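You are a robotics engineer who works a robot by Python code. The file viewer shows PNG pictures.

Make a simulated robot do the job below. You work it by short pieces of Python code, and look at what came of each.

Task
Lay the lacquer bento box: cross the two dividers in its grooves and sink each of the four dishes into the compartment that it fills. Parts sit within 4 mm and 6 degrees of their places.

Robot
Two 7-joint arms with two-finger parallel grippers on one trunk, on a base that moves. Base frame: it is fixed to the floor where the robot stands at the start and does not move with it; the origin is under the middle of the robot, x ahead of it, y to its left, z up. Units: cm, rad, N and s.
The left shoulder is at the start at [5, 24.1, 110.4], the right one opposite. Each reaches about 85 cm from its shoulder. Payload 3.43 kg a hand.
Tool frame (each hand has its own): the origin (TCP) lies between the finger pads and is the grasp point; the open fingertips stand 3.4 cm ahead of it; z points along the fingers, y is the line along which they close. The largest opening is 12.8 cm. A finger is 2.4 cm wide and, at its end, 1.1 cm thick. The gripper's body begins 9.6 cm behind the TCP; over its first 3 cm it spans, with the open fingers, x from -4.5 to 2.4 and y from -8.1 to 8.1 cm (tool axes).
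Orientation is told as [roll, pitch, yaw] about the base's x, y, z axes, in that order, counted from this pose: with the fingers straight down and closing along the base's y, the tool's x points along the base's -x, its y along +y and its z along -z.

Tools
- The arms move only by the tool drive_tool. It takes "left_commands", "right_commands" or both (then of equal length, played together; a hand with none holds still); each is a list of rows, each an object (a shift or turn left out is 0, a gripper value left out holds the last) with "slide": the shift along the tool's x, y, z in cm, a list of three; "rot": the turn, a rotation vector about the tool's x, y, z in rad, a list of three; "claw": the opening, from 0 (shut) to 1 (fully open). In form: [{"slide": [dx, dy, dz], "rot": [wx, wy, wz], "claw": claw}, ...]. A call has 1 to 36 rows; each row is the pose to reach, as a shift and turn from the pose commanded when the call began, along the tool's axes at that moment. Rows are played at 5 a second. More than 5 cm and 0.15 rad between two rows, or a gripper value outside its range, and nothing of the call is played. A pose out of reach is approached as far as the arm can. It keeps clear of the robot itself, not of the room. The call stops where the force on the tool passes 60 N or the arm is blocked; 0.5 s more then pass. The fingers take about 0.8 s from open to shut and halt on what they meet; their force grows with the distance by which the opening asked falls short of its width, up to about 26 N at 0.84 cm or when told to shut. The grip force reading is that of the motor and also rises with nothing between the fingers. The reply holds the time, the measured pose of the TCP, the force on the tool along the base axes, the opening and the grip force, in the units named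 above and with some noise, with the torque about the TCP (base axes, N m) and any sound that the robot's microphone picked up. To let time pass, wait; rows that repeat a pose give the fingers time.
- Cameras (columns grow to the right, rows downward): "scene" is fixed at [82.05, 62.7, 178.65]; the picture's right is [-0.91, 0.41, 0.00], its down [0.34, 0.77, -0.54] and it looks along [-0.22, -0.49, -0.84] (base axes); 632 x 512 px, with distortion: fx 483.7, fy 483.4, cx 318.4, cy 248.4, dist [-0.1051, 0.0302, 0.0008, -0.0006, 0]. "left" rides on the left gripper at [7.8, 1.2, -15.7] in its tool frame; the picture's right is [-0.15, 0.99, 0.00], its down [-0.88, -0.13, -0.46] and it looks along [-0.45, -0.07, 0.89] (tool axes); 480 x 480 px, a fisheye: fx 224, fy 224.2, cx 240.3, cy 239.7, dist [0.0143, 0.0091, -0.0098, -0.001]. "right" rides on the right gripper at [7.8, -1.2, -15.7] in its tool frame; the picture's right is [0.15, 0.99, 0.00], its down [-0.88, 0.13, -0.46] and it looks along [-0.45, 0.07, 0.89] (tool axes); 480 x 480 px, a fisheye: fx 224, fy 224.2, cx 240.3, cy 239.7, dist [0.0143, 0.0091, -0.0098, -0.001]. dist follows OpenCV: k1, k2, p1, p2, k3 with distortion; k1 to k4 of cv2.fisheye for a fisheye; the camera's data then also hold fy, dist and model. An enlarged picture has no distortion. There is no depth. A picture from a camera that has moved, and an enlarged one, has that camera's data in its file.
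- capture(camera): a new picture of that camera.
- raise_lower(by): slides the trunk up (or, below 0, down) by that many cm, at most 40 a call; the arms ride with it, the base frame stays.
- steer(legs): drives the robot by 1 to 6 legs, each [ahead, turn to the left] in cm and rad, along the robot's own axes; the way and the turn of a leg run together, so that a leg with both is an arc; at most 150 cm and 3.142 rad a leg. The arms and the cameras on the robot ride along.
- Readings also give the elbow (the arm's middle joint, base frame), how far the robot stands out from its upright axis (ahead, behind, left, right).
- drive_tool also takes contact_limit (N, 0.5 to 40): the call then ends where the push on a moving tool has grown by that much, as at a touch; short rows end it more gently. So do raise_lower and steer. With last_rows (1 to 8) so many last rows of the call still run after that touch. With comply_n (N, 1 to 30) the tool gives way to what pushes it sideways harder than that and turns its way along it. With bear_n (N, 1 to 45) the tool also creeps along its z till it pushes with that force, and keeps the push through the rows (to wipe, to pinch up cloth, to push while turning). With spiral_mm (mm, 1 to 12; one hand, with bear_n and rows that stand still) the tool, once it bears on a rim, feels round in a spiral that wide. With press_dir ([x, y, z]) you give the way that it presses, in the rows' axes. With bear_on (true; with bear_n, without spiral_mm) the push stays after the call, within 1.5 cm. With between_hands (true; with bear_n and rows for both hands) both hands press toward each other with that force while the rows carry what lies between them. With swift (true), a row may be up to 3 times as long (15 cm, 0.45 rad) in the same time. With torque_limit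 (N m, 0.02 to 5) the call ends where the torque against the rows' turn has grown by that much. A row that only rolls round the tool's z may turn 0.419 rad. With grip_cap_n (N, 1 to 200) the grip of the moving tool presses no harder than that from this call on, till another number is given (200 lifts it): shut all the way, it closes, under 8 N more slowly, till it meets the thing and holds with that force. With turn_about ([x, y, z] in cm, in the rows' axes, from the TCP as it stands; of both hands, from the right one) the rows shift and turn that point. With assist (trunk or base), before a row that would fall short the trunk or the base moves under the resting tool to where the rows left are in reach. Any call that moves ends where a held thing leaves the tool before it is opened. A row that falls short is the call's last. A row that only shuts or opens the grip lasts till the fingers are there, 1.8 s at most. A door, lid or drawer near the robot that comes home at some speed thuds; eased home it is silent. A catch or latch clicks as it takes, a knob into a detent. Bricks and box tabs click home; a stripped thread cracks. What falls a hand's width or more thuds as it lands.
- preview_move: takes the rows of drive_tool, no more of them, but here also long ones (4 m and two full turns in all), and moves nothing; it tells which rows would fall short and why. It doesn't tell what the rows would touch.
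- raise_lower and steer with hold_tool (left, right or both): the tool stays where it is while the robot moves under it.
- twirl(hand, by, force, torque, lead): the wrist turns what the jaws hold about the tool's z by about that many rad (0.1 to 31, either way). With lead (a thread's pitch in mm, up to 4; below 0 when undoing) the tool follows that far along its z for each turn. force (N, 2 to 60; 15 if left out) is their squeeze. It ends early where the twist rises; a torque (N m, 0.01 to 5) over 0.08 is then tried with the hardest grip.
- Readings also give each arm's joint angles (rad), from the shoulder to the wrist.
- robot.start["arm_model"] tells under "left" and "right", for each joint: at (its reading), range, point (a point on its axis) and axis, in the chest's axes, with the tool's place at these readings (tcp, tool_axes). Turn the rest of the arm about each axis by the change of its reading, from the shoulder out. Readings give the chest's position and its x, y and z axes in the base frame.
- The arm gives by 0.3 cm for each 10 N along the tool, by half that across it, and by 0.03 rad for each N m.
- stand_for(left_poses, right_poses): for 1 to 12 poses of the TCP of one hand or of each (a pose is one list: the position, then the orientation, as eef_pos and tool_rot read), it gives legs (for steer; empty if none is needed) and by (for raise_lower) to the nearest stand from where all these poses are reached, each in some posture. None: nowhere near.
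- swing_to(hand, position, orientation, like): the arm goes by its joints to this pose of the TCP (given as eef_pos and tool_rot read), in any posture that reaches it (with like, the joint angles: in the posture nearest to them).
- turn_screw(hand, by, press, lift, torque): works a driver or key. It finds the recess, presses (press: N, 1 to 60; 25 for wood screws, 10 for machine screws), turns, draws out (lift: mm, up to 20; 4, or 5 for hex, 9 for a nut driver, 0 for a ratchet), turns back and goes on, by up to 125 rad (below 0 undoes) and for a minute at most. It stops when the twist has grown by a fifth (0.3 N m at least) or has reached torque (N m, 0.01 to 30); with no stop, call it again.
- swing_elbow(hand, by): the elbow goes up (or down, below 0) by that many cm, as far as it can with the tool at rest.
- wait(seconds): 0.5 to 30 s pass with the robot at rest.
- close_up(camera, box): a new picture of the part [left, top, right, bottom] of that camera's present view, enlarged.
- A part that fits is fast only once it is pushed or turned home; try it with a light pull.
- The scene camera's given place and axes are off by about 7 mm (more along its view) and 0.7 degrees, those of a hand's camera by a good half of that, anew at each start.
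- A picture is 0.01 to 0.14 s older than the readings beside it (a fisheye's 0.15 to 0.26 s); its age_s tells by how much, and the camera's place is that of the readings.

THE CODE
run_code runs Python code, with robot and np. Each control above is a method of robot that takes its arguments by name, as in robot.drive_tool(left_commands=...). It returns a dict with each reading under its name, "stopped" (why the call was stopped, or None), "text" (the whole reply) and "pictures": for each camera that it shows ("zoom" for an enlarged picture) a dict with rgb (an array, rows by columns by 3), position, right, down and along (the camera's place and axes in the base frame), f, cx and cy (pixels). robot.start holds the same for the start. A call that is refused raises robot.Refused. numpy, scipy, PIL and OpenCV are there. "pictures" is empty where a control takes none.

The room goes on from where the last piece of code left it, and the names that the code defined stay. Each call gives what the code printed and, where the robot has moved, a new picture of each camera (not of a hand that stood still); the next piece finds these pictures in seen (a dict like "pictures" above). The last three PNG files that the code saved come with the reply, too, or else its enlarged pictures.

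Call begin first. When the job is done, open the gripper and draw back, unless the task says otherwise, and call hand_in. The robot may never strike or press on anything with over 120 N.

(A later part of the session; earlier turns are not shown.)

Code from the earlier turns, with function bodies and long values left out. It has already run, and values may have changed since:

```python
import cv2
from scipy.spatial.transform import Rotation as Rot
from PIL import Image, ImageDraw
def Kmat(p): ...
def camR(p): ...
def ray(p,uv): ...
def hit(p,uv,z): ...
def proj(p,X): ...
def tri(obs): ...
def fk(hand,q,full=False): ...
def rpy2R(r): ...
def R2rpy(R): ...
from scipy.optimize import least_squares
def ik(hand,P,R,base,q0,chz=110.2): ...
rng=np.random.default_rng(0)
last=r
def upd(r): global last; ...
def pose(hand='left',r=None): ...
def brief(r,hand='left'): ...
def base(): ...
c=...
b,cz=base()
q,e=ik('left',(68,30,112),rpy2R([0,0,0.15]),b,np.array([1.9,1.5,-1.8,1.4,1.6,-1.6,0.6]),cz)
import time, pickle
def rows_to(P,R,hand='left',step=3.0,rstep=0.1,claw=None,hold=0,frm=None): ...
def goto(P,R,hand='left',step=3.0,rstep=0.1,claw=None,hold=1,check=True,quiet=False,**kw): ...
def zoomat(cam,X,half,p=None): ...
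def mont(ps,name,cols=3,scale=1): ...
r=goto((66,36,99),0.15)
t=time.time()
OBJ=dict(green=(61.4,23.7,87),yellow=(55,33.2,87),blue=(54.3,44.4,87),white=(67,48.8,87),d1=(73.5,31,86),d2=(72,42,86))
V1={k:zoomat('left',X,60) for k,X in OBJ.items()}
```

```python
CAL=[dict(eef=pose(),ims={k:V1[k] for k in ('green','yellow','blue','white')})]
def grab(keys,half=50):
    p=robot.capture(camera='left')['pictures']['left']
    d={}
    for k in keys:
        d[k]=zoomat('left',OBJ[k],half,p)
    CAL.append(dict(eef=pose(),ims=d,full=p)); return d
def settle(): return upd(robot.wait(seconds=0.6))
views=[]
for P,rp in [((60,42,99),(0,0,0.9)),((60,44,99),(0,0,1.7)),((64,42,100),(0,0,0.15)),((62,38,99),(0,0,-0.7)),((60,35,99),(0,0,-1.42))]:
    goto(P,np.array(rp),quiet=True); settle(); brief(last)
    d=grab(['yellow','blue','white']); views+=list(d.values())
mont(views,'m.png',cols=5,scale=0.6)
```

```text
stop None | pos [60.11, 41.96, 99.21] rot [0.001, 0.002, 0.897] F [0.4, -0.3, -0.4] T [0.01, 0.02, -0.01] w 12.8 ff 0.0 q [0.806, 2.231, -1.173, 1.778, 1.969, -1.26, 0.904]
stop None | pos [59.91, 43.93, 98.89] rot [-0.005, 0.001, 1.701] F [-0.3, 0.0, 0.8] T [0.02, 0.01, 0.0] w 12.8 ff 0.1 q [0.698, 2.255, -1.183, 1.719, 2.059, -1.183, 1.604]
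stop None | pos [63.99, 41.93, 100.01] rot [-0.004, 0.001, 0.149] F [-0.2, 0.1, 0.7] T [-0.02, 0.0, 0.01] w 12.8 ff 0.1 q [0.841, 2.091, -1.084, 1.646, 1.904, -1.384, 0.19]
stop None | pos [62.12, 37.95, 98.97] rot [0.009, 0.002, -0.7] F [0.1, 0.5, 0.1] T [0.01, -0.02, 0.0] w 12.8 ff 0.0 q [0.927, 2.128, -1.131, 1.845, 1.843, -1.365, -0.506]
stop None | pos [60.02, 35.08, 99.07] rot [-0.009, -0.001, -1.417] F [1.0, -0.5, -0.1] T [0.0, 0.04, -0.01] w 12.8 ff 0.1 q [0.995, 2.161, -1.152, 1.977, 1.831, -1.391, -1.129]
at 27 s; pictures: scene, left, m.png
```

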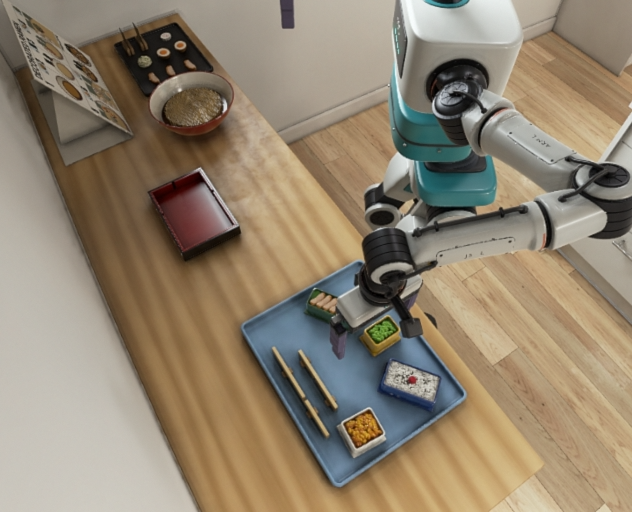

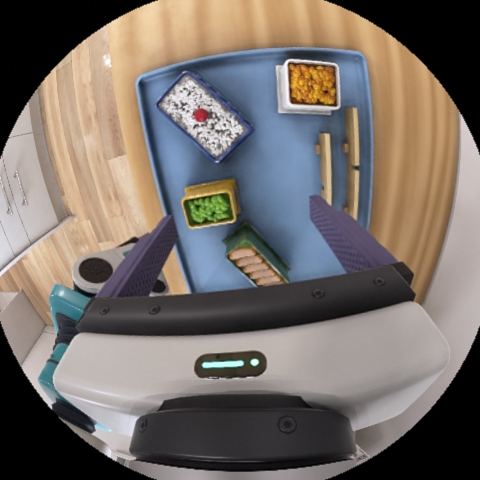

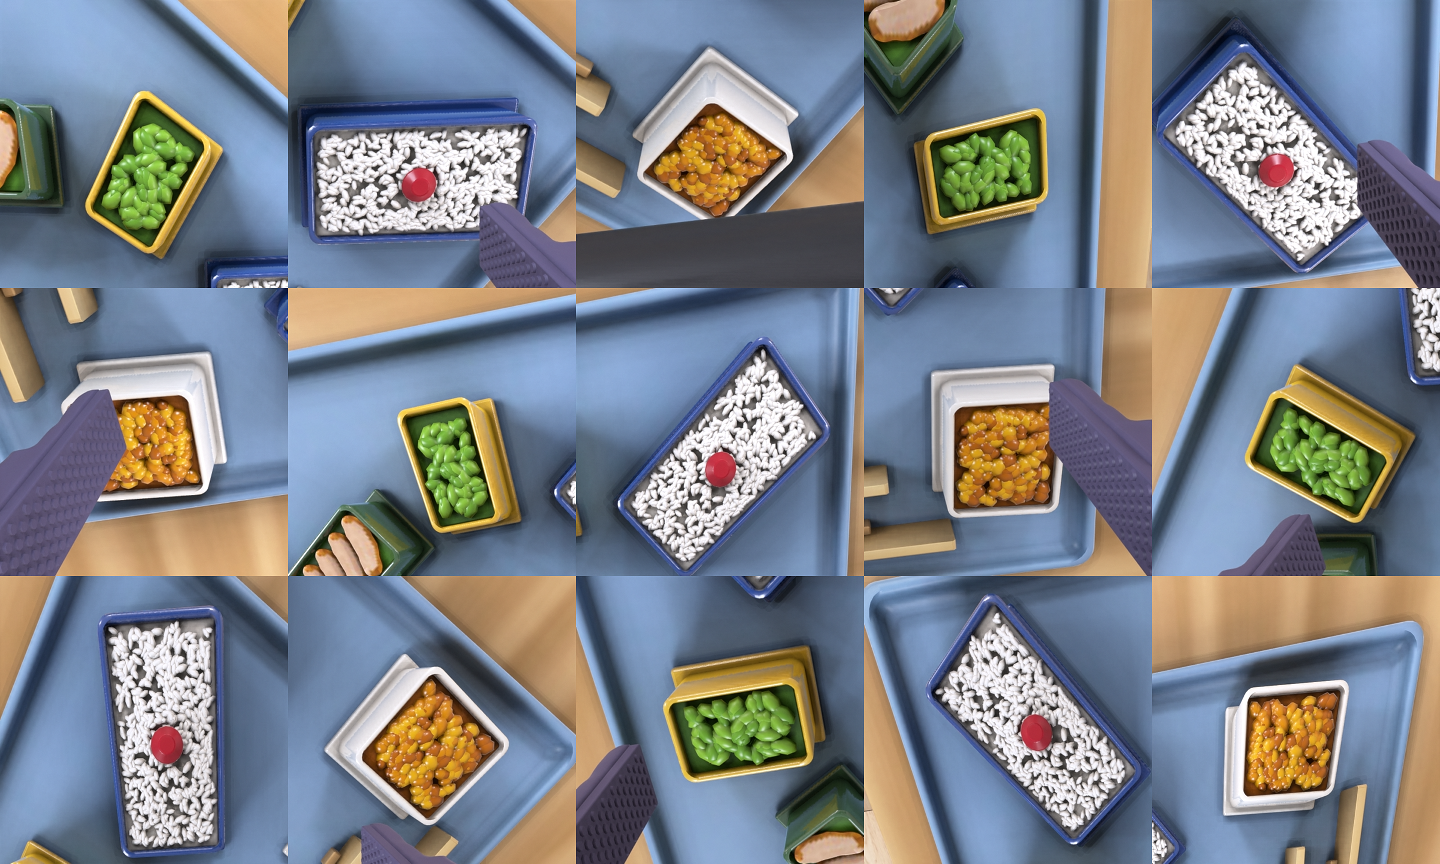

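```python
views=[]
for P,rp in [((60,38,101),(0.4,0,-0.7)),((62,42,101),(-0.35,0,-0.4)),((60,42,101),(0,0.35,0.15)),((64,42,101),(0,-0.35,0.15))]:
    goto(P,np.array(rp),quiet=True); settle(); brief(last)
    d=grab(['yellow','blue','white']); views+=list(d.values())
mont(views,'m.png',cols=6,scale=0.5)
```

```text
stop None | pos [59.98, 38.06, 101.06] rot [0.406, -0.002, -0.701] F [-0.2, 0.0, -1.0] T [-0.01, -0.01, 0.03] w 12.8 ff 0.0 q [0.976, 2.351, -1.159, 2.265, 1.454, -1.187, -0.178]
stop None | pos [61.87, 41.95, 100.85] rot [-0.353, 0.0, -0.402] F [0.4, -0.8, 0.5] T [0.01, 0.02, -0.01] w 12.8 ff 0.0 q [0.946, 1.99, -1.15, 1.332, 2.136, -1.672, -0.59]
stop None | pos [60.03, 41.93, 101.07] rot [-0.001, 0.351, 0.15] F [0.2, 0.4, -0.6] T [0.02, -0.01, -0.02] w 12.8 ff 0.1 q [0.705, 1.974, -0.946, 1.456, 1.95, -1.763, 0.141]
stop None | pos [64.17, 41.87, 101.01] rot [0.002, -0.347, 0.146] F [0.5, -0.6, 0.0] T [0.01, -0.02, 0.02] w 12.8 ff 0.1 q [1.052, 2.314, -1.264, 1.929, 1.777, -1.035, 0.25]
at 38 s; pictures: scene, left, m.png
```

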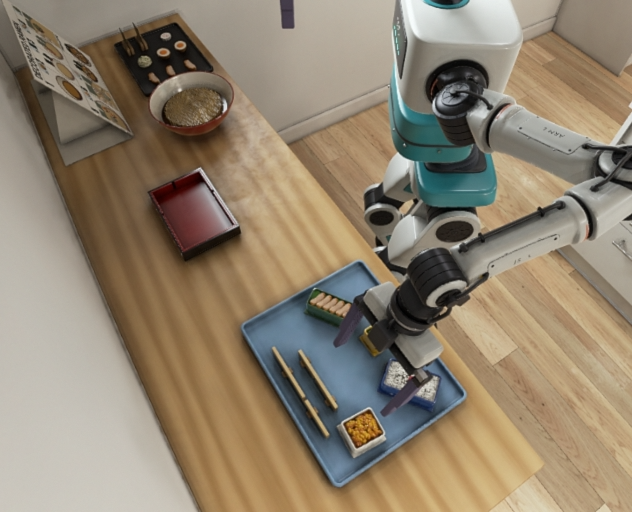

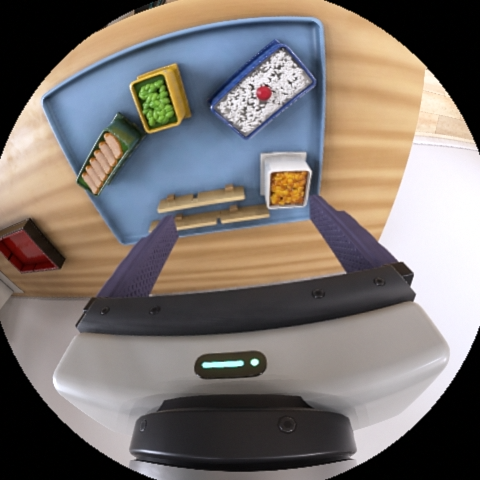

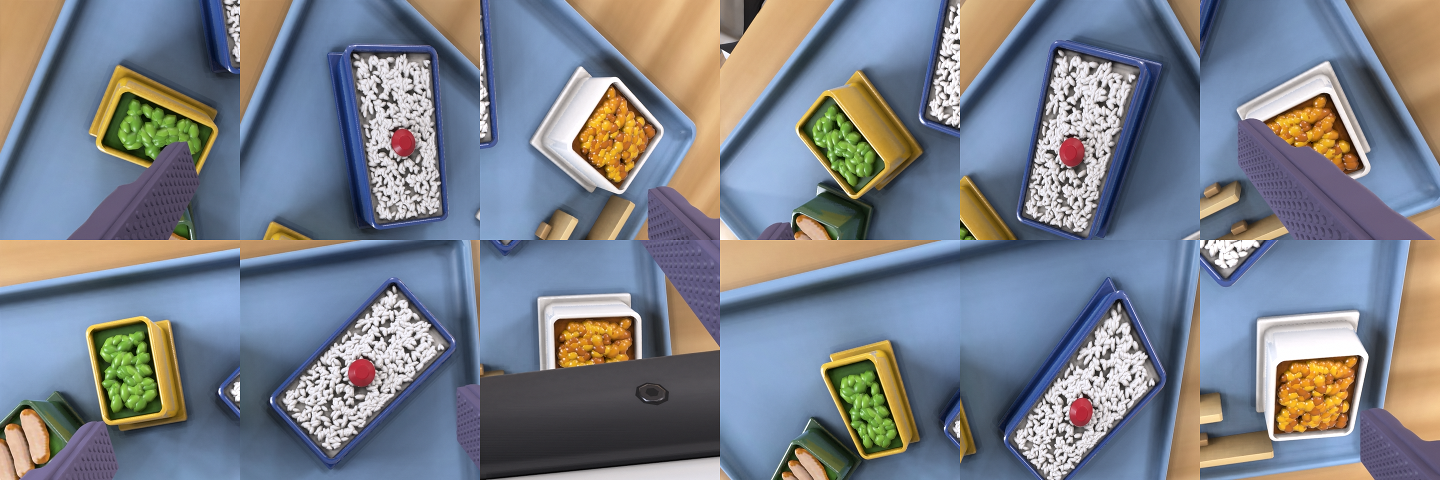

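```python
def ortho(p,c,z,half,res=0.02,ang=0.0):
    # top-down picture: picture right = +Y' , picture down = +X' (as the hand camera at yaw=ang)
    hx,hy=(half,half) if np.isscalar(half) else half
    nx,ny=int(round(2*hx/res)),int(round(2*hy/res))
    gx,gy=np.meshgrid((np.arange(nx)-nx/2)*res,(np.arange(ny)-ny/2)*res,indexing='ij')
    ca,sa=np.cos(ang),np.sin(ang)
    X=np.stack([c[0]+ca*gx-sa*gy,c[1]+sa*gx+ca*gy,np.full_like(gx,z)],-1).reshape(-1,3)
    if p.get('model'): u=proj(p,X)
    else:
        cc=(X-p['position'])@camR(p); u=np.c_[p['f']*cc[:,0]/cc[:,2]+p['cx'],p['f']*cc[:,1]/cc[:,2]+p['cy']]
    u=u.reshape(nx,ny,2).astype(np.float32)
    return cv2.remap(p['rgb'],u[...,0],u[...,1],cv2.INTER_CUBIC),u
sift=cv2.SIFT_create(contrastThreshold=0.02)
FE={}
for k in ('yellow','blue','white'):
    for i,c in enumerate(CAL):
        im,u=ortho(c['ims'][k],OBJ[k],89,7,0.03)
        g=cv2.cvtColor(im,cv2.COLOR_RGB2GRAY); kp,de=sift.detectAndCompute(g,None)
        xy=np.array([q.pt for q in kp],np.float32)
        uv=np.c_[cv2.remap(u[...,0],xy[:,:1],xy[:,1:],cv2.INTER_LINEAR),cv2.remap(u[...,1],xy[:,:1],xy[:,1:],cv2.INTER_LINEAR)]
        FE[k,i]=(xy,uv,de)
bf=cv2.BFMatcher()
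pairs=[]
for k in ('yellow','blue','white'):
    n=0
    for i in range(len(CAL)):
        for j in range(i+1,len(CAL)):
            a,b=FE[k,i],FE[k,j]
            m=[x for x,y in bf.knnMatch(a[2],b[2],k=2) if x.distance<0.72*y.distance]
            ia=np.array([x.queryIdx for x in m],int);ib=np.array([x.trainIdx for x in m],int)
            if len(m)<6: continue
            ok=np.linalg.norm(a[0][ia]-b[0][ib],axis=1)<60
            ia,ib=ia[ok],ib[ok]
            if len(ia)<6: continue
            M,inl=cv2.estimateAffinePartial2D(a[0][ia],b[0][ib],ransacReprojThreshold=4)
            inl=inl.ravel()>0
            if inl.sum()<6: continue
            pairs.append((k,i,j,ia[inl],ib[inl])); n+=inl.sum()
    print(k,n,sum(1 for p in pairs if p[0]==k))
# tracks
par={}
def find(x):
    while par.setdefault(x,x)!=x: x=par[x]
    return x
for k,i,j,ia,ib in pairs:
    for a,b in zip(ia,ib): par[find((k,i,a))]=find((k,j,b))
tr={}
for x in list(par): tr.setdefault(find(x),[]).append(x)
tracks=[t for t in tr.values() if len(t)>=3 and len(set(x[1] for x in t))==len(t)]
print(len(tracks),[sum(1 for t in tracks if t[0][0]==k) for k in ('yellow','blue','white')])
OB=[(ti,i,k,FE[k,i][1][a]) for ti,t in enumerate(tracks) for k,i,a in t]
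oi=np.array([o[0] for o in OB]);ov=np.array([o[1] for o in OB])
on=np.array([[(o[3][0]-CAL[o[1]]['ims'][o[2]]['cx'])/CAL[o[1]]['ims'][o[2]]['f'],(o[3][1]-CAL[o[1]]['ims'][o[2]]['cy'])/CAL[o[1]]['ims'][o[2]]['f'],1] for o in OB])
on/=np.linalg.norm(on,axis=1,keepdims=True)
def orthon(R):
    U,_,Vt=np.linalg.svd(R); return U@Vt
CP=np.array([c['ims']['blue']['position'] for c in CAL]);CR=np.array([orthon(camR(c['ims']['blue'])) for c in CAL])
def resid(x,pv=None,ret=False):
    R=CR@Rot.from_rotvec(x[3:6]).as_matrix(); P=CP+CR@x[:3]
    if pv is not None:
        P=P+pv[:,:3]; R=Rot.from_rotvec(pv[:,3:]).as_matrix()@R
    d=np.einsum('nij,nj->ni',R[ov],on); o=P[ov]
    M=np.eye(3)-d[:,:,None]*d[:,None,:]
    A=np.zeros((len(tracks),3,3));b=np.zeros((len(tracks),3))
    np.add.at(A,oi,M);np.add.at(b,oi,np.einsum('nij,nj->ni',M,o))
    X=np.linalg.solve(A,b[...,None])[...,0]
    e=np.einsum('nij,nj->ni',M,X[oi]-o)
    return (e,X) if ret else e.ravel()
print('before',np.sqrt(np.mean(resid(np.zeros(6))**2)*3))
s=least_squares(resid,np.zeros(6),loss='soft_l1',f_scale=0.02)
e,X=resid(s.x,ret=True)
print(s.x,'rms',np.sqrt(np.mean(e**2)*3),'med',np.median(np.linalg.norm(e,axis=1)))
for i in range(len(CAL)):
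    print(i,[np.round(e[(ov==i)&np.array([o[2]==k for o in OB])].mean(0),3) if ((ov==i)&np.array([o[2]==k for o in OB])).any() else None for k in ('yellow','blue','white')],(ov==i).sum())
for k in ('yellow','blue','white'): print(k,np.median(X[[t[0][0]==k for t in tracks]],axis=0))
```

```text
yellow 4525 45
blue 27216 45
white 4448 45
2322 [323, 1504, 495]
before 0.26244600989544054
[-0.029  0.124 -0.126 -0.013 -0.004 -0.003] rms 0.07432741665291936 med 0.04544201429911815
0 [array([-0.1  , -0.19 ,  0.031]), array([-0.11, -0.08, -0.01]), array([ 0.014, -0.04 , -0.016])] 1280
1 [array([ 0.047,  0.07 , -0.006]), array([0.029, 0.02 , 0.006]), array([-0.015,  0.004, -0.006])] 1329
2 [array([-0.032,  0.047, -0.002]), array([0.01 , 0.016, 0.003]), array([-0.007,  0.001, -0.001])] 1226
3 [array([ 0.009,  0.04 , -0.013]), array([0.003, 0.031, 0.002]), array([-0.037,  0.002, -0.016])] 1596
4 [array([ 0.024,  0.017, -0.008]), array([ 0.035,  0.018, -0.001]), array([ 0.038, -0.004,  0.015])] 1469
5 [array([-0.009, -0.015,  0.007]), array([ 0.017, -0.013, -0.004]), array([ 0.027, -0.014,  0.005])] 1450
6 [array([ 0.005,  0.017, -0.002]), array([-0.023,  0.034,  0.004]), array([-0.003,  0.06 ,  0.021])] 1333
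7 [array([-0.096, -0.021,  0.019]), array([-0.073, -0.041,  0.015]), array([-0.108, -0.054, -0.037])] 1012
8 [array([ 0.084,  0.044, -0.022]), array([ 0.105, -0.007, -0.012]), array([ 0.035, -0.049, -0.   ])] 1429
9 [array([ 0.027, -0.005,  0.008]), array([-0.01 ,  0.018,  0.001]), array([-0.009,  0.011, -0.002])] 1403
yellow [56.138 33.593 90.47 ]
blue [55.236 44.68  90.206]
white [66.514 48.391 90.403]
at 38 s; pictures: none, as the robot has not moved
```

```python
keep=ov!=0
cnt=np.bincount(oi[keep],minlength=len(tracks)); good=(cnt>=5)
e,X=resid(s.x,ret=True)
bad=np.zeros(len(tracks),bool); np.logical_or.at(bad,oi[keep],np.linalg.norm(e[keep],axis=1)>0.25)
good&=~bad
kk=np.array([t[0][0] for t in tracks])
sel=np.concatenate([rng.permutation(np.where(good&(kk==k))[0])[:120] for k in ('yellow','blue','white')])
m=keep&np.isin(oi,sel); remap={t:i for i,t in enumerate(sel)}
oi2=np.array([remap[t] for t in oi[m]]);ov2=ov[m];on2=on[m];ok2=kk[oi[m]]
def resid2(x,ret=False,pvs=False):
    R=CR@Rot.from_rotvec(x[3:6]).as_matrix(); P=CP+CR@x[:3]
    n=on2.copy(); n[:,:2]*=1+x[6]; n/=np.linalg.norm(n,axis=1,keepdims=True)
    if pvs:
        pv=x[7:].reshape(-1,6); P=P+pv[:,:3]; R=Rot.from_rotvec(pv[:,3:]).as_matrix()@R
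    d=np.einsum('nij,nj->ni',R[ov2],n); o=P[ov2]
    M=np.eye(3)-d[:,:,None]*d[:,None,:]
    A=np.zeros((len(sel),3,3));b=np.zeros((len(sel),3))
    np.add.at(A,oi2,M);np.add.at(b,oi2,np.einsum('nij,nj->ni',M,o))
    X=np.linalg.solve(A,b[...,None])[...,0]
    e=np.einsum('nij,nj->ni',M,X[oi2]-o)
    if ret: return e,X
    return np.r_[e.ravel(),(pv*[1,1,1,30,30,30]).ravel()*0.3] if pvs else e.ravel()
for fixf in (1,0):
    f=lambda x:resid2(np.r_[x[:6],x[6]*(1-fixf)])
    s2=least_squares(f,np.r_[s.x,0],loss='soft_l1',f_scale=0.02); xx=np.r_[s2.x[:6],s2.x[6]*(1-fixf)]; e,X=resid2(xx,True)
    print(np.round(xx,4).tolist(),np.sqrt(np.mean(e**2)*3),np.median(np.linalg.norm(e,axis=1)),np.median(X[kk[sel]=='blue'],axis=0))
    for i in range(1,len(CAL)): print(i,[np.round(e[(ov2==i)&(ok2==k)].mean(0),3) for k in ('yellow','blue','white')])
s3=least_squares(lambda x:resid2(x,pvs=True),np.r_[s2.x,np.zeros(60)],loss='soft_l1',f_scale=0.02,max_nfev=30)
e,X=resid2(s3.x,True,True);print(np.round(s3.x[:7],4).tolist(),np.sqrt(np.mean(e**2)*3),np.median(X[kk[sel]=='blue'],axis=0));print(s3.x[7:].reshape(-1,6)*[1,1,1,1000,1000,1000])
```

```text
[-0.0733, 0.3779, -0.2643, -0.0052, -0.0027, 0.0011, 0.0] 0.05115324358522754 0.0318874964173145 [55.085 44.797 90.145]
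1 [array([ 0.01 ,  0.012, -0.001]), array([-0.002, -0.01 , -0.004]), array([-0.006,  0.004, -0.001])]
2 [array([ 0.003, -0.016,  0.002]), array([ 0.018, -0.005, -0.004]), array([ 0.036, -0.007,  0.007])]
3 [array([ 0.004,  0.025, -0.008]), array([0.003, 0.015, 0.001]), array([-0.024,  0.003, -0.009])]
4 [array([ 0.004,  0.011, -0.004]), array([ 0.021,  0.019, -0.   ]), array([0.012, 0.004, 0.006])]
5 [array([-0.007, -0.034,  0.014]), array([ 0.011, -0.021, -0.003]), array([ 0.008, -0.032, -0.005])]
6 [array([-0.035, -0.007, -0.005]), array([-0.037,  0.037,  0.003]), array([-0.01 ,  0.044,  0.011])]
7 [array([-0.111, -0.021,  0.02 ]), array([-0.109, -0.041,  0.019]), array([-0.14 , -0.028, -0.048])]
8 [array([ 0.071,  0.026, -0.014]), array([ 0.07 ,  0.003, -0.008]), array([ 0.038, -0.012,  0.008])]
9 [array([ 0.009, -0.015,  0.006]), array([-0.   , -0.001, -0.   ]), array([ 0.002, -0.004, -0.   ])]
[-0.0599, 0.4235, -0.1426, -0.004, -0.0031, 0.0009, 0.0071] 0.050308015880796406 0.029581321739578097 [55.076 44.807 90.137]
1 [array([ 0.005,  0.01 , -0.002]), array([ 0.   , -0.012, -0.005]), array([-0.011,  0.003, -0.005])]
2 [array([ 0.001, -0.02 ,  0.003]), array([ 0.023, -0.001, -0.004]), array([ 0.032, -0.006,  0.006])]
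3 [array([ 0.005,  0.029, -0.009]), array([0.006, 0.016, 0.001]), array([-0.018,  0.003, -0.007])]
4 [array([ 0.006,  0.01 , -0.004]), array([0.018, 0.02 , 0.   ]), array([0.008, 0.006, 0.005])]
5 [array([-0.009, -0.042,  0.017]), array([ 0.01 , -0.022, -0.003]), array([ 0.008, -0.02 , -0.002])]
6 [array([-0.03 , -0.001, -0.005]), array([-0.033,  0.037,  0.004]), array([-0.008,  0.029,  0.006])]
7 [array([-0.098, -0.025,  0.022]), array([-0.111, -0.043,  0.02 ]), array([-0.144, -0.02 , -0.049])]
8 [array([ 0.069,  0.035, -0.018]), array([ 0.071,  0.001, -0.008]), array([ 0.033, -0.012,  0.007])]
9 [array([ 0.003, -0.016,  0.006]), array([-0.008,  0.001, -0.001]), array([ 0.009, -0.004,  0.005])]
[-1.0262, -1.3646, 8.168, -0.0066, -0.0026, -0.0027, -0.0003] 0.0052285159063512445 [57.048 41.662 98.013]
[[ 0.    -0.    -0.     0.    -0.    -0.   ]
 [ 0.027  1.22   0.145  1.202 -0.96   1.041]
 [-1.99   0.015  0.343  0.061  0.447 -1.059]
 [-1.072 -0.187 -0.383 -0.835  1.592  0.114]
 [ 0.049  0.057  0.258  0.837 -0.612 -0.899]
 [-0.004  0.547  0.215  0.13  -0.027 -0.595]
 [ 1.813  0.57  -0.52   0.618 -0.155  0.378]
 [ 0.005 -2.423 -1.151 -0.813  0.544  0.663]
 [ 0.684 -0.352 -1.937 -0.303 -0.789 -0.195]
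 [-0.623 -0.169  0.011 -0.451  0.193  0.652]]
at 38 s; pictures: none, as the robot has not moved
```

```python
XC=np.array([-0.0733, 0.3779, -0.2643, -0.0052, -0.0027, 0.0011])
def fix(p,xc=None):
    xc=XC if xc is None else xc
    q=dict(p); R=orthon(camR(p)); q['position']=np.array(p['position'])+R@xc[:3]
    R=R@Rot.from_rotvec(xc[3:6]).as_matrix(); q['right'],q['down'],q['along']=R[:,0],R[:,1],R[:,2]; q['raw']=p
    return q
def Z(X,half=40,cam='left'):
    z=zoomat(cam,X,half); return fix(z) if cam=='left' else z
def draw(p,pts=(),lines=(),scale=2,col=(255,0,255)):
    im=cv2.resize(p['rgb'],None,fx=scale,fy=scale,interpolation=cv2.INTER_CUBIC)
    f=lambda u:tuple(int(round(v*16)) for v in (u+0.5)*scale-0.5)
    for X in pts: cv2.circle(im,f(proj(p,X)[0]),40,col,1,cv2.LINE_AA,4)
    for Ls in lines:
        u=proj(p,Ls)
        for a,b in zip(u[:-1],u[1:]): cv2.line(im,f(a),f(b),col,1,cv2.LINE_AA,4)
    return im
goto((72,37,99),0.15-np.pi/2,quiet=True); settle(); brief(last)
P,R=pose()
ims=[]
for sy in (-1,1):
    z=Z(P+R@[0,6.4*sy,2.5],40)
    ims.append(draw(z,lines=[[P+R@[x,6.4*sy,zz] for x,zz in ((-1.2,0),(-1.2,3.4),(1.2,3.4),(1.2,0))]],pts=[P+R@[0,6.4*sy,0]],scale=1.5,col=(0,255,0)))
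mont(ims,'m.png',cols=2)
```

```text
stop None | pos [71.89, 37.29, 99.01] rot [0.001, -0.005, -1.419] F [0.3, -0.1, 0.0] T [-0.05, -0.01, -0.02] w 12.8 ff 0.0 q [0.958, 1.758, -0.951, 1.484, 1.681, -1.59, -1.229]
at 42 s; pictures: scene, left, m.png
```

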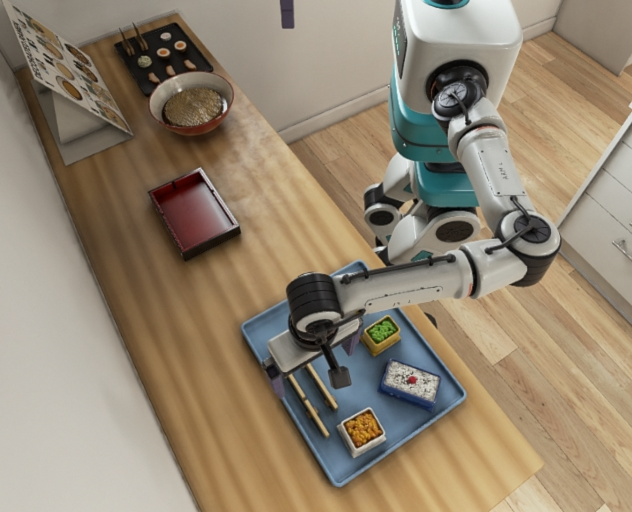

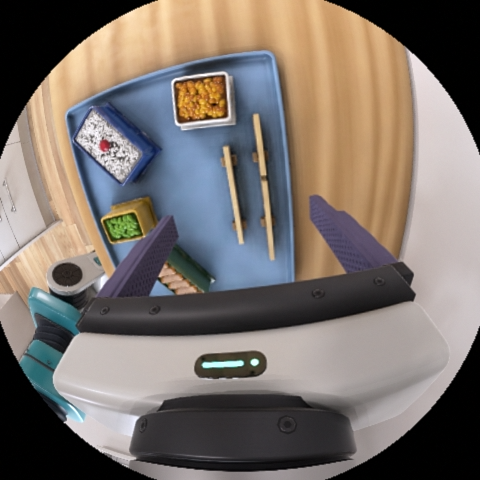

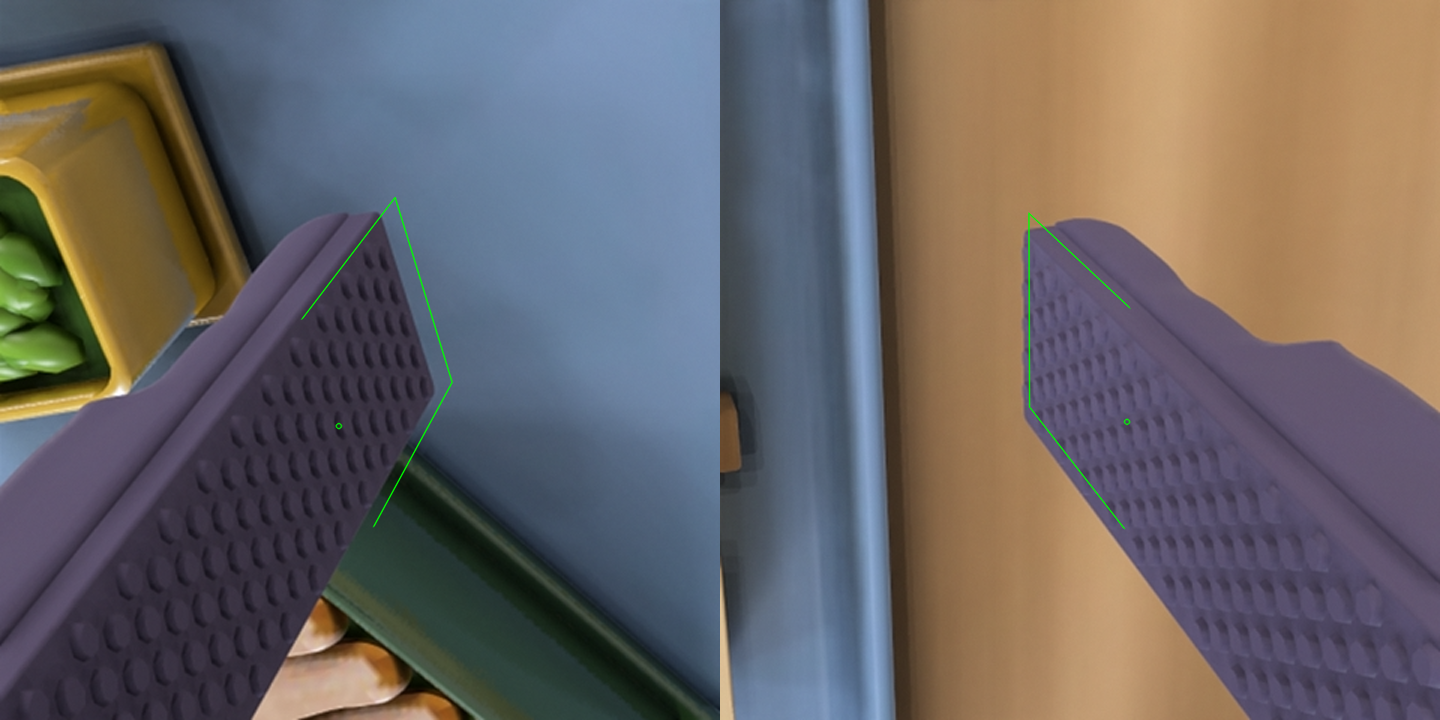

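```python
DA=[Z(X,40) for X in [(73.2,31,88),(72.5,37.5,88),(71.5,44,88)]]
goto((72,37,96),0.15,quiet=True); settle(); brief(last)
DB=[Z(X,40) for X in [(73.2,30.5,88),(72.5,37.5,88),(71.5,44,88)]]
mont(DA+DB,'m.png')
```

```text
stop None | pos [71.9, 36.98, 96.06] rot [0.008, -0.006, 0.147] F [0.5, -0.4, 0.1] T [0.03, -0.01, 0.02] w 12.8 ff 0.0 q [0.871, 1.759, -0.972, 1.503, 1.691, -1.485, 0.353]
at 46 s; pictures: scene, left, m.png
```

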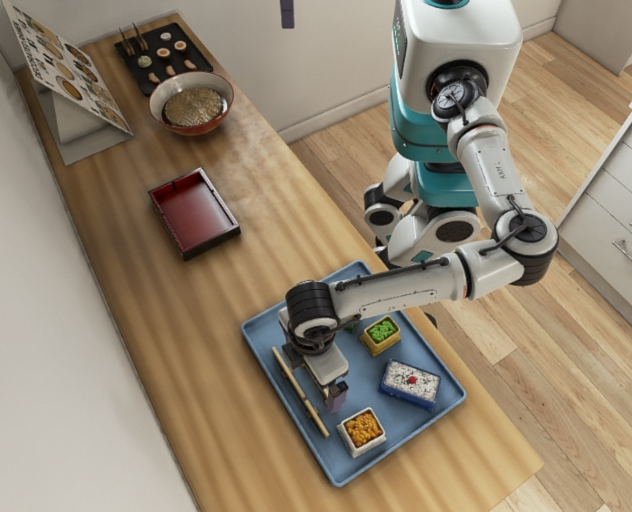

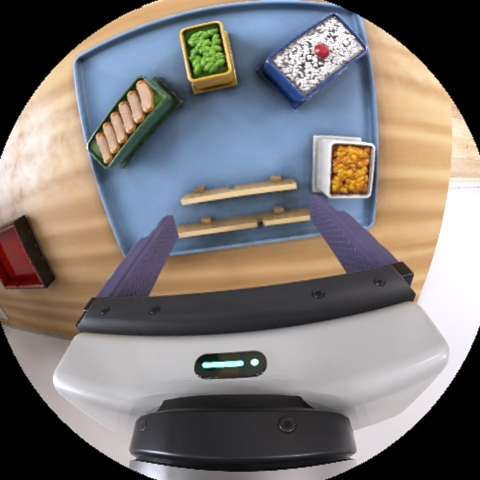

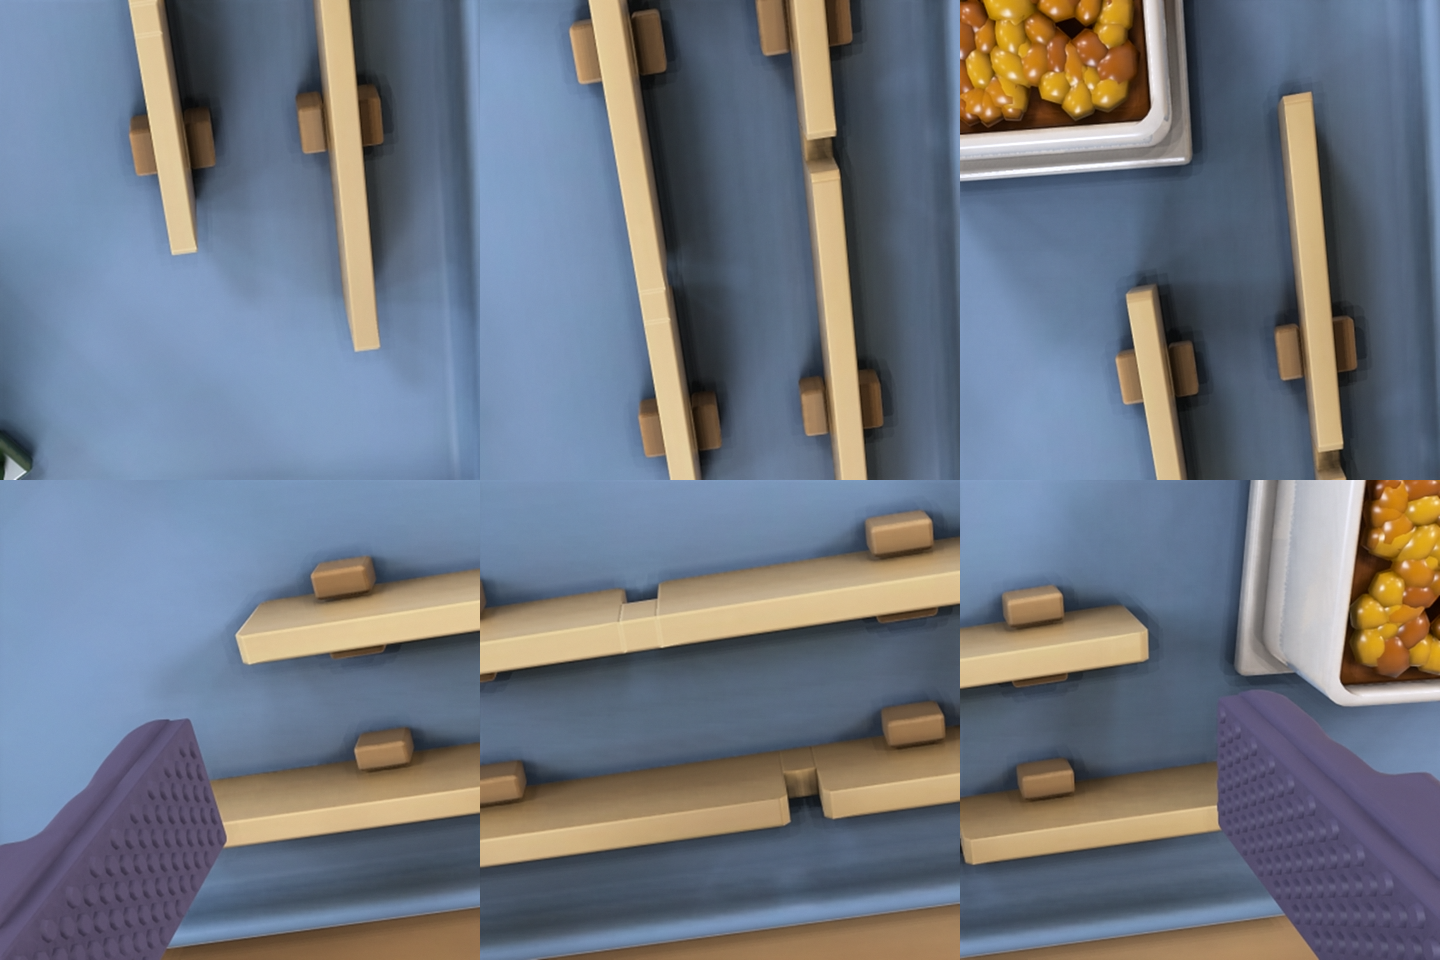

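```python
for n,o in [('s0n',[(DA[0],(171,254)),(DB[0],(236,157))]),('s0f',[(DA[0],(196,252)),(DB[0],(245,184))]),
            ('s1n',[(DA[2],(167,293)),(DB[2],(187,147))]),('s1f',[(DA[2],(196,288)),(DB[2],(188,180))]),
            ('n0f',[(DA[1],(359,170)),(DB[1],(309,343))]),('n1f',[(DA[1],(356,135)),(DB[1],(349,338))])]:
    print(n,*tri(o))
goto((72,37,97),np.array((0,-0.5,0.15)),quiet=True); settle(); brief(last)
DC=[Z(X,40) for X in [(73.2,30,88),(72.5,37.5,88),(71.5,44,88)]]
mont(DC,'m.png')
```

```text
s0n [71.533 30.193 88.408] [0.035032248474830635, 0.035032248474854796]
s0f [72.098 30.297 88.462] [0.010856718086008627, 0.010856718085992478]
s1n [69.657 43.006 88.093] [0.005699655731586017, 0.005699655731573956]
s1f [70.33  43.109 88.092] [0.008925241109859363, 0.008925241109851682]
n0f [74.917 38.829 88.285] [0.029319703566036106, 0.029319703566011705]
n1f [74.777 39.596 88.41 ] [0.0005687260076944852, 0.0005687260077091195]
stop None | pos [71.98, 36.88, 97.02] rot [-0.004, -0.5, 0.158] F [0.2, 0.2, 0.3] T [-0.04, -0.01, -0.01] w 12.8 ff 0.0 q [1.005, 2.093, -1.297, 1.958, 1.452, -0.827, 0.616]
at 48 s; pictures: scene, left, m.png
```

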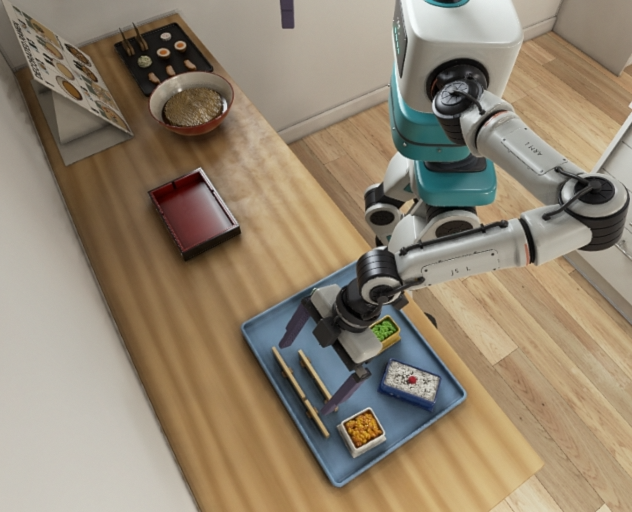

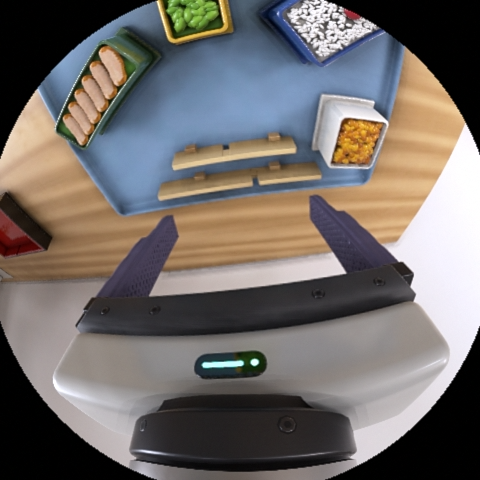

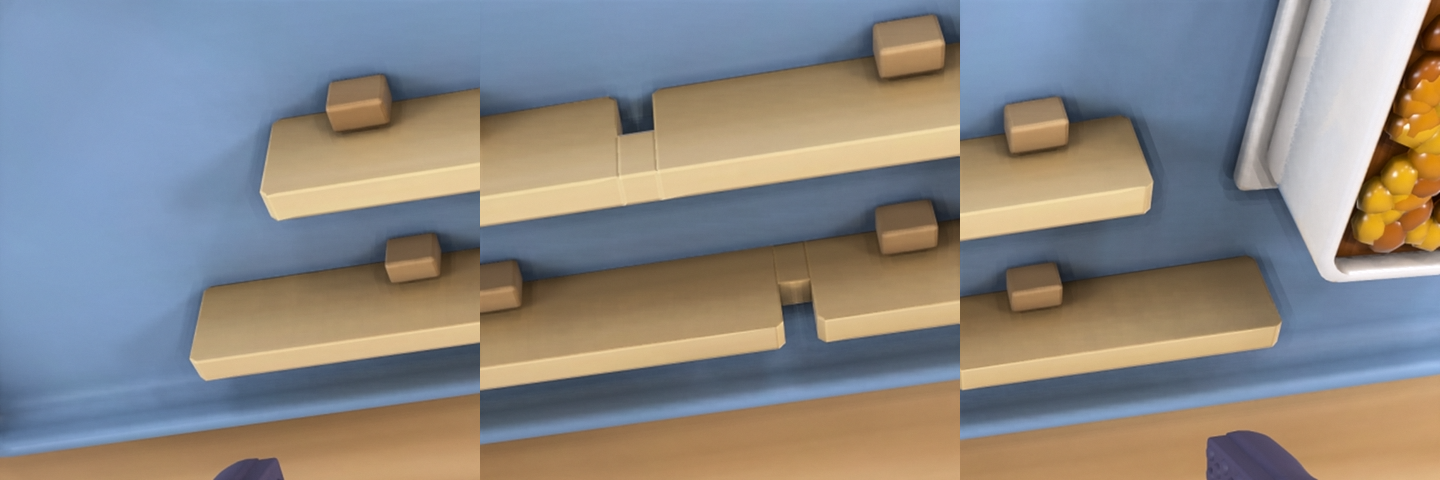

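```python
def rect(ps,O,e1,e2,r1,r2,res=0.02,grid=1.0,lab=True):
    # plane picture: right = e1, down = e2; later pictures fill where earlier ones do not see
    if isinstance(ps,dict): ps=[ps]
    a=np.arange(r1[0],r1[1],res);b=np.arange(r2[0],r2[1],res)
    A,B=np.meshgrid(a,b); X=np.array(O,float)+A[...,None]*np.array(e1)+B[...,None]*np.array(e2)
    out=np.zeros(A.shape+(3,),np.uint8); best=np.full(A.shape,0.0)
    for p in ps:
        if p.get('model'): u=proj(p,X.reshape(-1,3)).reshape(A.shape+(2,)).astype(np.float32)
        else:
            c=(X-p['position'])@camR(p); u=np.stack([p['f']*c[...,0]/c[...,2]+p['cx'],p['f']*c[...,1]/c[...,2]+p['cy']],-1).astype(np.float32)
        H,W=p['rgb'].shape[:2]
        mg=np.minimum(np.minimum(u[...,0],W-1-u[...,0]),np.minimum(u[...,1],H-1-u[...,1]))
        im=cv2.remap(p['rgb'],u[...,0],u[...,1],cv2.INTER_CUBIC); m=mg>best; out[m]=im[m]; best[m]=mg[m]
    if grid:
        for g in np.arange(np.ceil(r1[0]/grid)*grid,r1[1],grid):
            for h in np.arange(np.ceil(r2[0]/grid)*grid,r2[1],grid):
                x=int(round((g-r1[0])/res));y=int(round((h-r2[0])/res))
                if y<out.shape[0] and x<out.shape[1]: cv2.drawMarker(out,(x,y),(0,255,255),cv2.MARKER_CROSS,5,1)
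            if lab: cv2.putText(out,'%g'%round(g,2),(int((g-r1[0])/res)-5,10),0,0.35,(255,255,255),1)
        if lab:
            for h in np.arange(np.ceil(r2[0]/grid)*grid,r2[1],grid): cv2.putText(out,'%g'%round(h,2),(1,int((h-r2[0])/res)+4),0,0.35,(255,255,255),1)
    return out
def uv2(a): return np.array([-np.sin(a),np.cos(a),0]),np.array([np.cos(a),np.sin(a),0])
zt=88.35
l0=hit(DA[0],[(355,351),(380,349)],zt);l1=hit(DA[2],[(324,96),(351,93)],zt);s0=hit(DA[0],[(171,254),(196,252)],zt);s1=hit(DA[2],[(167,293),(196,288)],zt)
print(l0,l1,s0,s1,sep='\n')
LD=dict(c=(l0.mean(0)+l1.mean(0))/2);d=l1.mean(0)-l0.mean(0);LD['a']=np.arctan2(-d[0],d[1]);print(LD,np.linalg.norm(d))
SD=dict(c=(s0.mean(0)+s1.mean(0))/2);d=s1.mean(0)-s0.mean(0);SD['a']=np.arctan2(-d[0],d[1]);print(SD,np.linalg.norm(d))
ims=[]
for D in (LD,SD):
    u,n=uv2(D['a'])
    ims.append(rect(DA,D['c'],u,n,(-11,11),(-1,1),0.015))
    ims.append(rect(DC,D['c'],u,n,(-11,11),(-1,1),0.015))
    ims.append(rect(DC,D['c']-0.32*n,u,(0,0,-1),(-11,11),(-1,4.5),0.015))
Image.fromarray(np.vstack(ims)).save('m.png')
```

```text
[[75.964 27.513 88.35 ]
 [76.565 27.57  88.35 ]]
[[73.135 46.854 88.35 ]
 [73.704 46.908 88.35 ]]
[[71.512 30.193 88.35 ]
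 [72.093 30.246 88.35 ]]
[[69.671 43.027 88.35 ]
 [70.335 43.132 88.35 ]]
{'c': array([74.842, 37.211, 88.35 ]), 'a': np.float64(0.14605441734106855)} 19.547691142601188
{'c': array([70.903, 36.649, 88.35 ]), 'a': np.float64(0.13901590963894522)} 12.985284776401512
at 48 s; pictures: m.png
```

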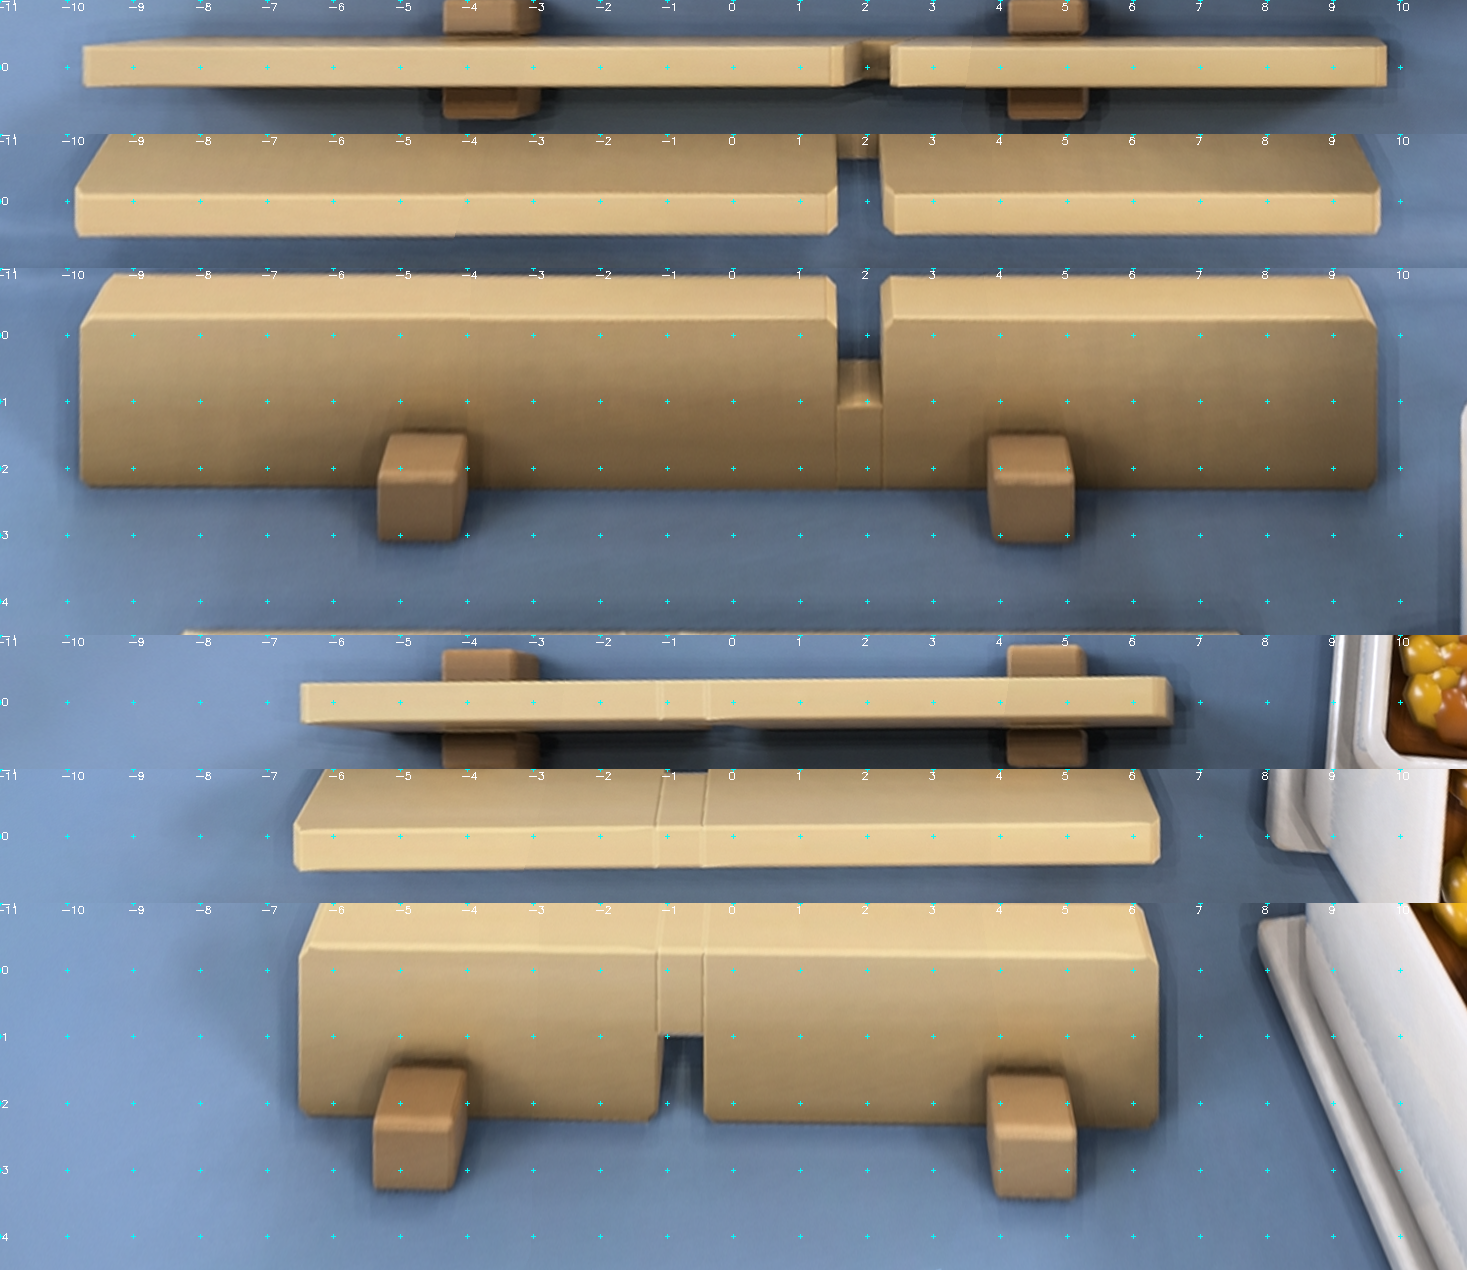

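```python
goto((70,28,103),0.15,quiet=True)
r=upd(robot.steer(legs=[[0,-0.28]])); brief(r); print(r['robot x, y, heading'])
goto((84,-10,101),0.15); settle(); brief(last)
```

```text
stop None | pos [77.95, 11.98, 102.84] rot [-0.003, 0.001, -0.138] F [-0.4, 0.8, 0.5] T [-0.02, -0.02, -0.01] w 12.8 ff 0.0 q [0.911, 1.709, -0.742, 1.738, 1.688, -1.726, 0.646]
[17.14, -7.64, -0.714]
PV: every row is in reach
stop None | pos [83.89, -9.94, 101.04] rot [0.0, 0.004, 0.148] F [0.6, 1.1, -0.3] T [0.01, -0.02, -0.01] w 12.8 ff 0.1 q [1.401, 0.958, -1.079, 1.306, 1.379, -1.885, 1.154]
stop None | pos [83.89, -9.96, 101.02] rot [-0.002, 0.002, 0.148] F [0.0, -0.3, 0.6] T [0.01, 0.02, 0.01] w 12.8 ff 0.1 q [1.4, 0.96, -1.077, 1.309, 1.379, -1.883, 1.154]
at 55 s; pictures: scene, right, left
```

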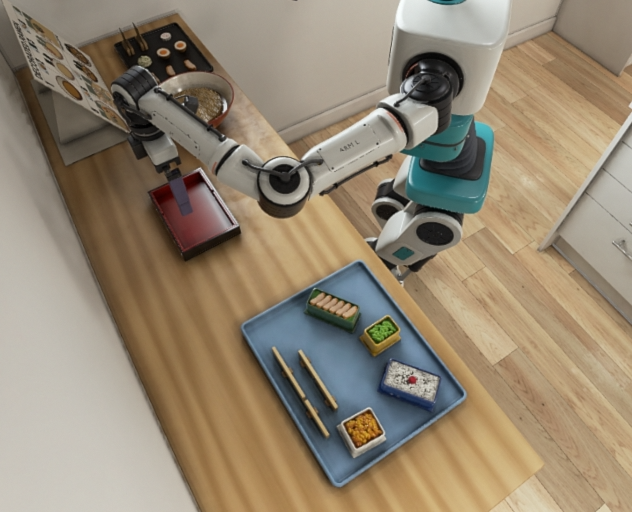

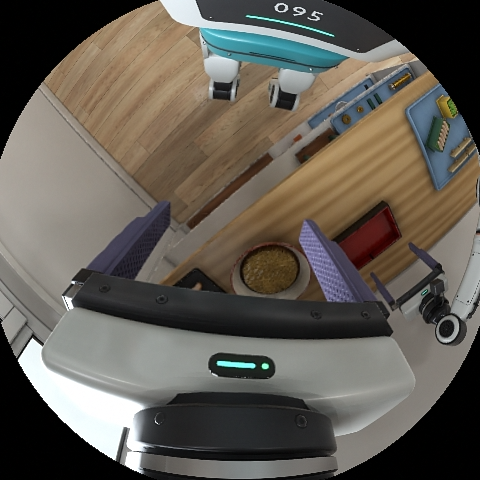

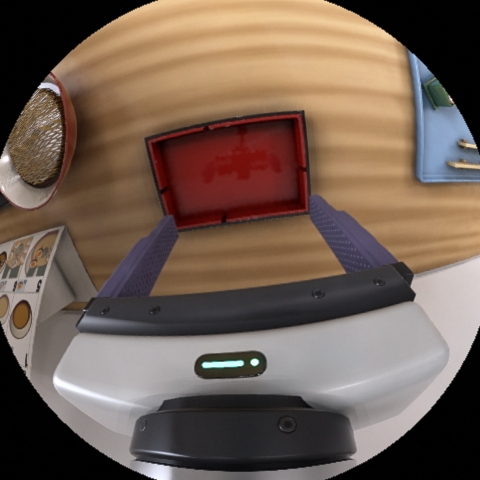

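```python
uB,nB=uv2(0.15); cB=np.array([81.3,-12.4,88.7])
def boxviews(half=42):
    p=robot.capture(camera='left')['pictures']['left']
    out=[]
    for b in (-4,4):
        for a in (-8,0,8): out.append(fix(zoomat('left',cB+a*uB+b*nB,half,p)))
    return out
goto((85,-11.5,98),0.15,quiet=True); settle(); brief(last)
BA=boxviews()
goto((81.5,-16,98),0.15-np.pi/2,quiet=True); settle(); brief(last)
BB=boxviews()
Image.fromarray(rect(BA,cB,uB,nB,(-12,12),(-9,9),0.02)).save('a.png')
Image.fromarray(rect(BB,cB,uB,nB,(-12,12),(-9,9),0.02)).save('b.png')
```

```text
stop None | pos [85.1, -11.5, 97.91] rot [0.0, 0.004, 0.148] F [-0.1, -0.7, 0.2] T [-0.03, 0.03, 0.0] w 12.8 ff 0.0 q [1.363, 0.902, -1.093, 1.223, 1.34, -1.819, 1.121]
stop None | pos [81.3, -16.1, 98.11] rot [0.008, -0.002, -1.417] F [0.8, -0.5, 0.3] T [0.0, 0.0, -0.01] w 12.8 ff 0.1 q [1.374, 0.846, -1.143, 1.332, 1.367, -1.805, -0.274]
at 60 s; pictures: scene, left, a.png, b.png
```

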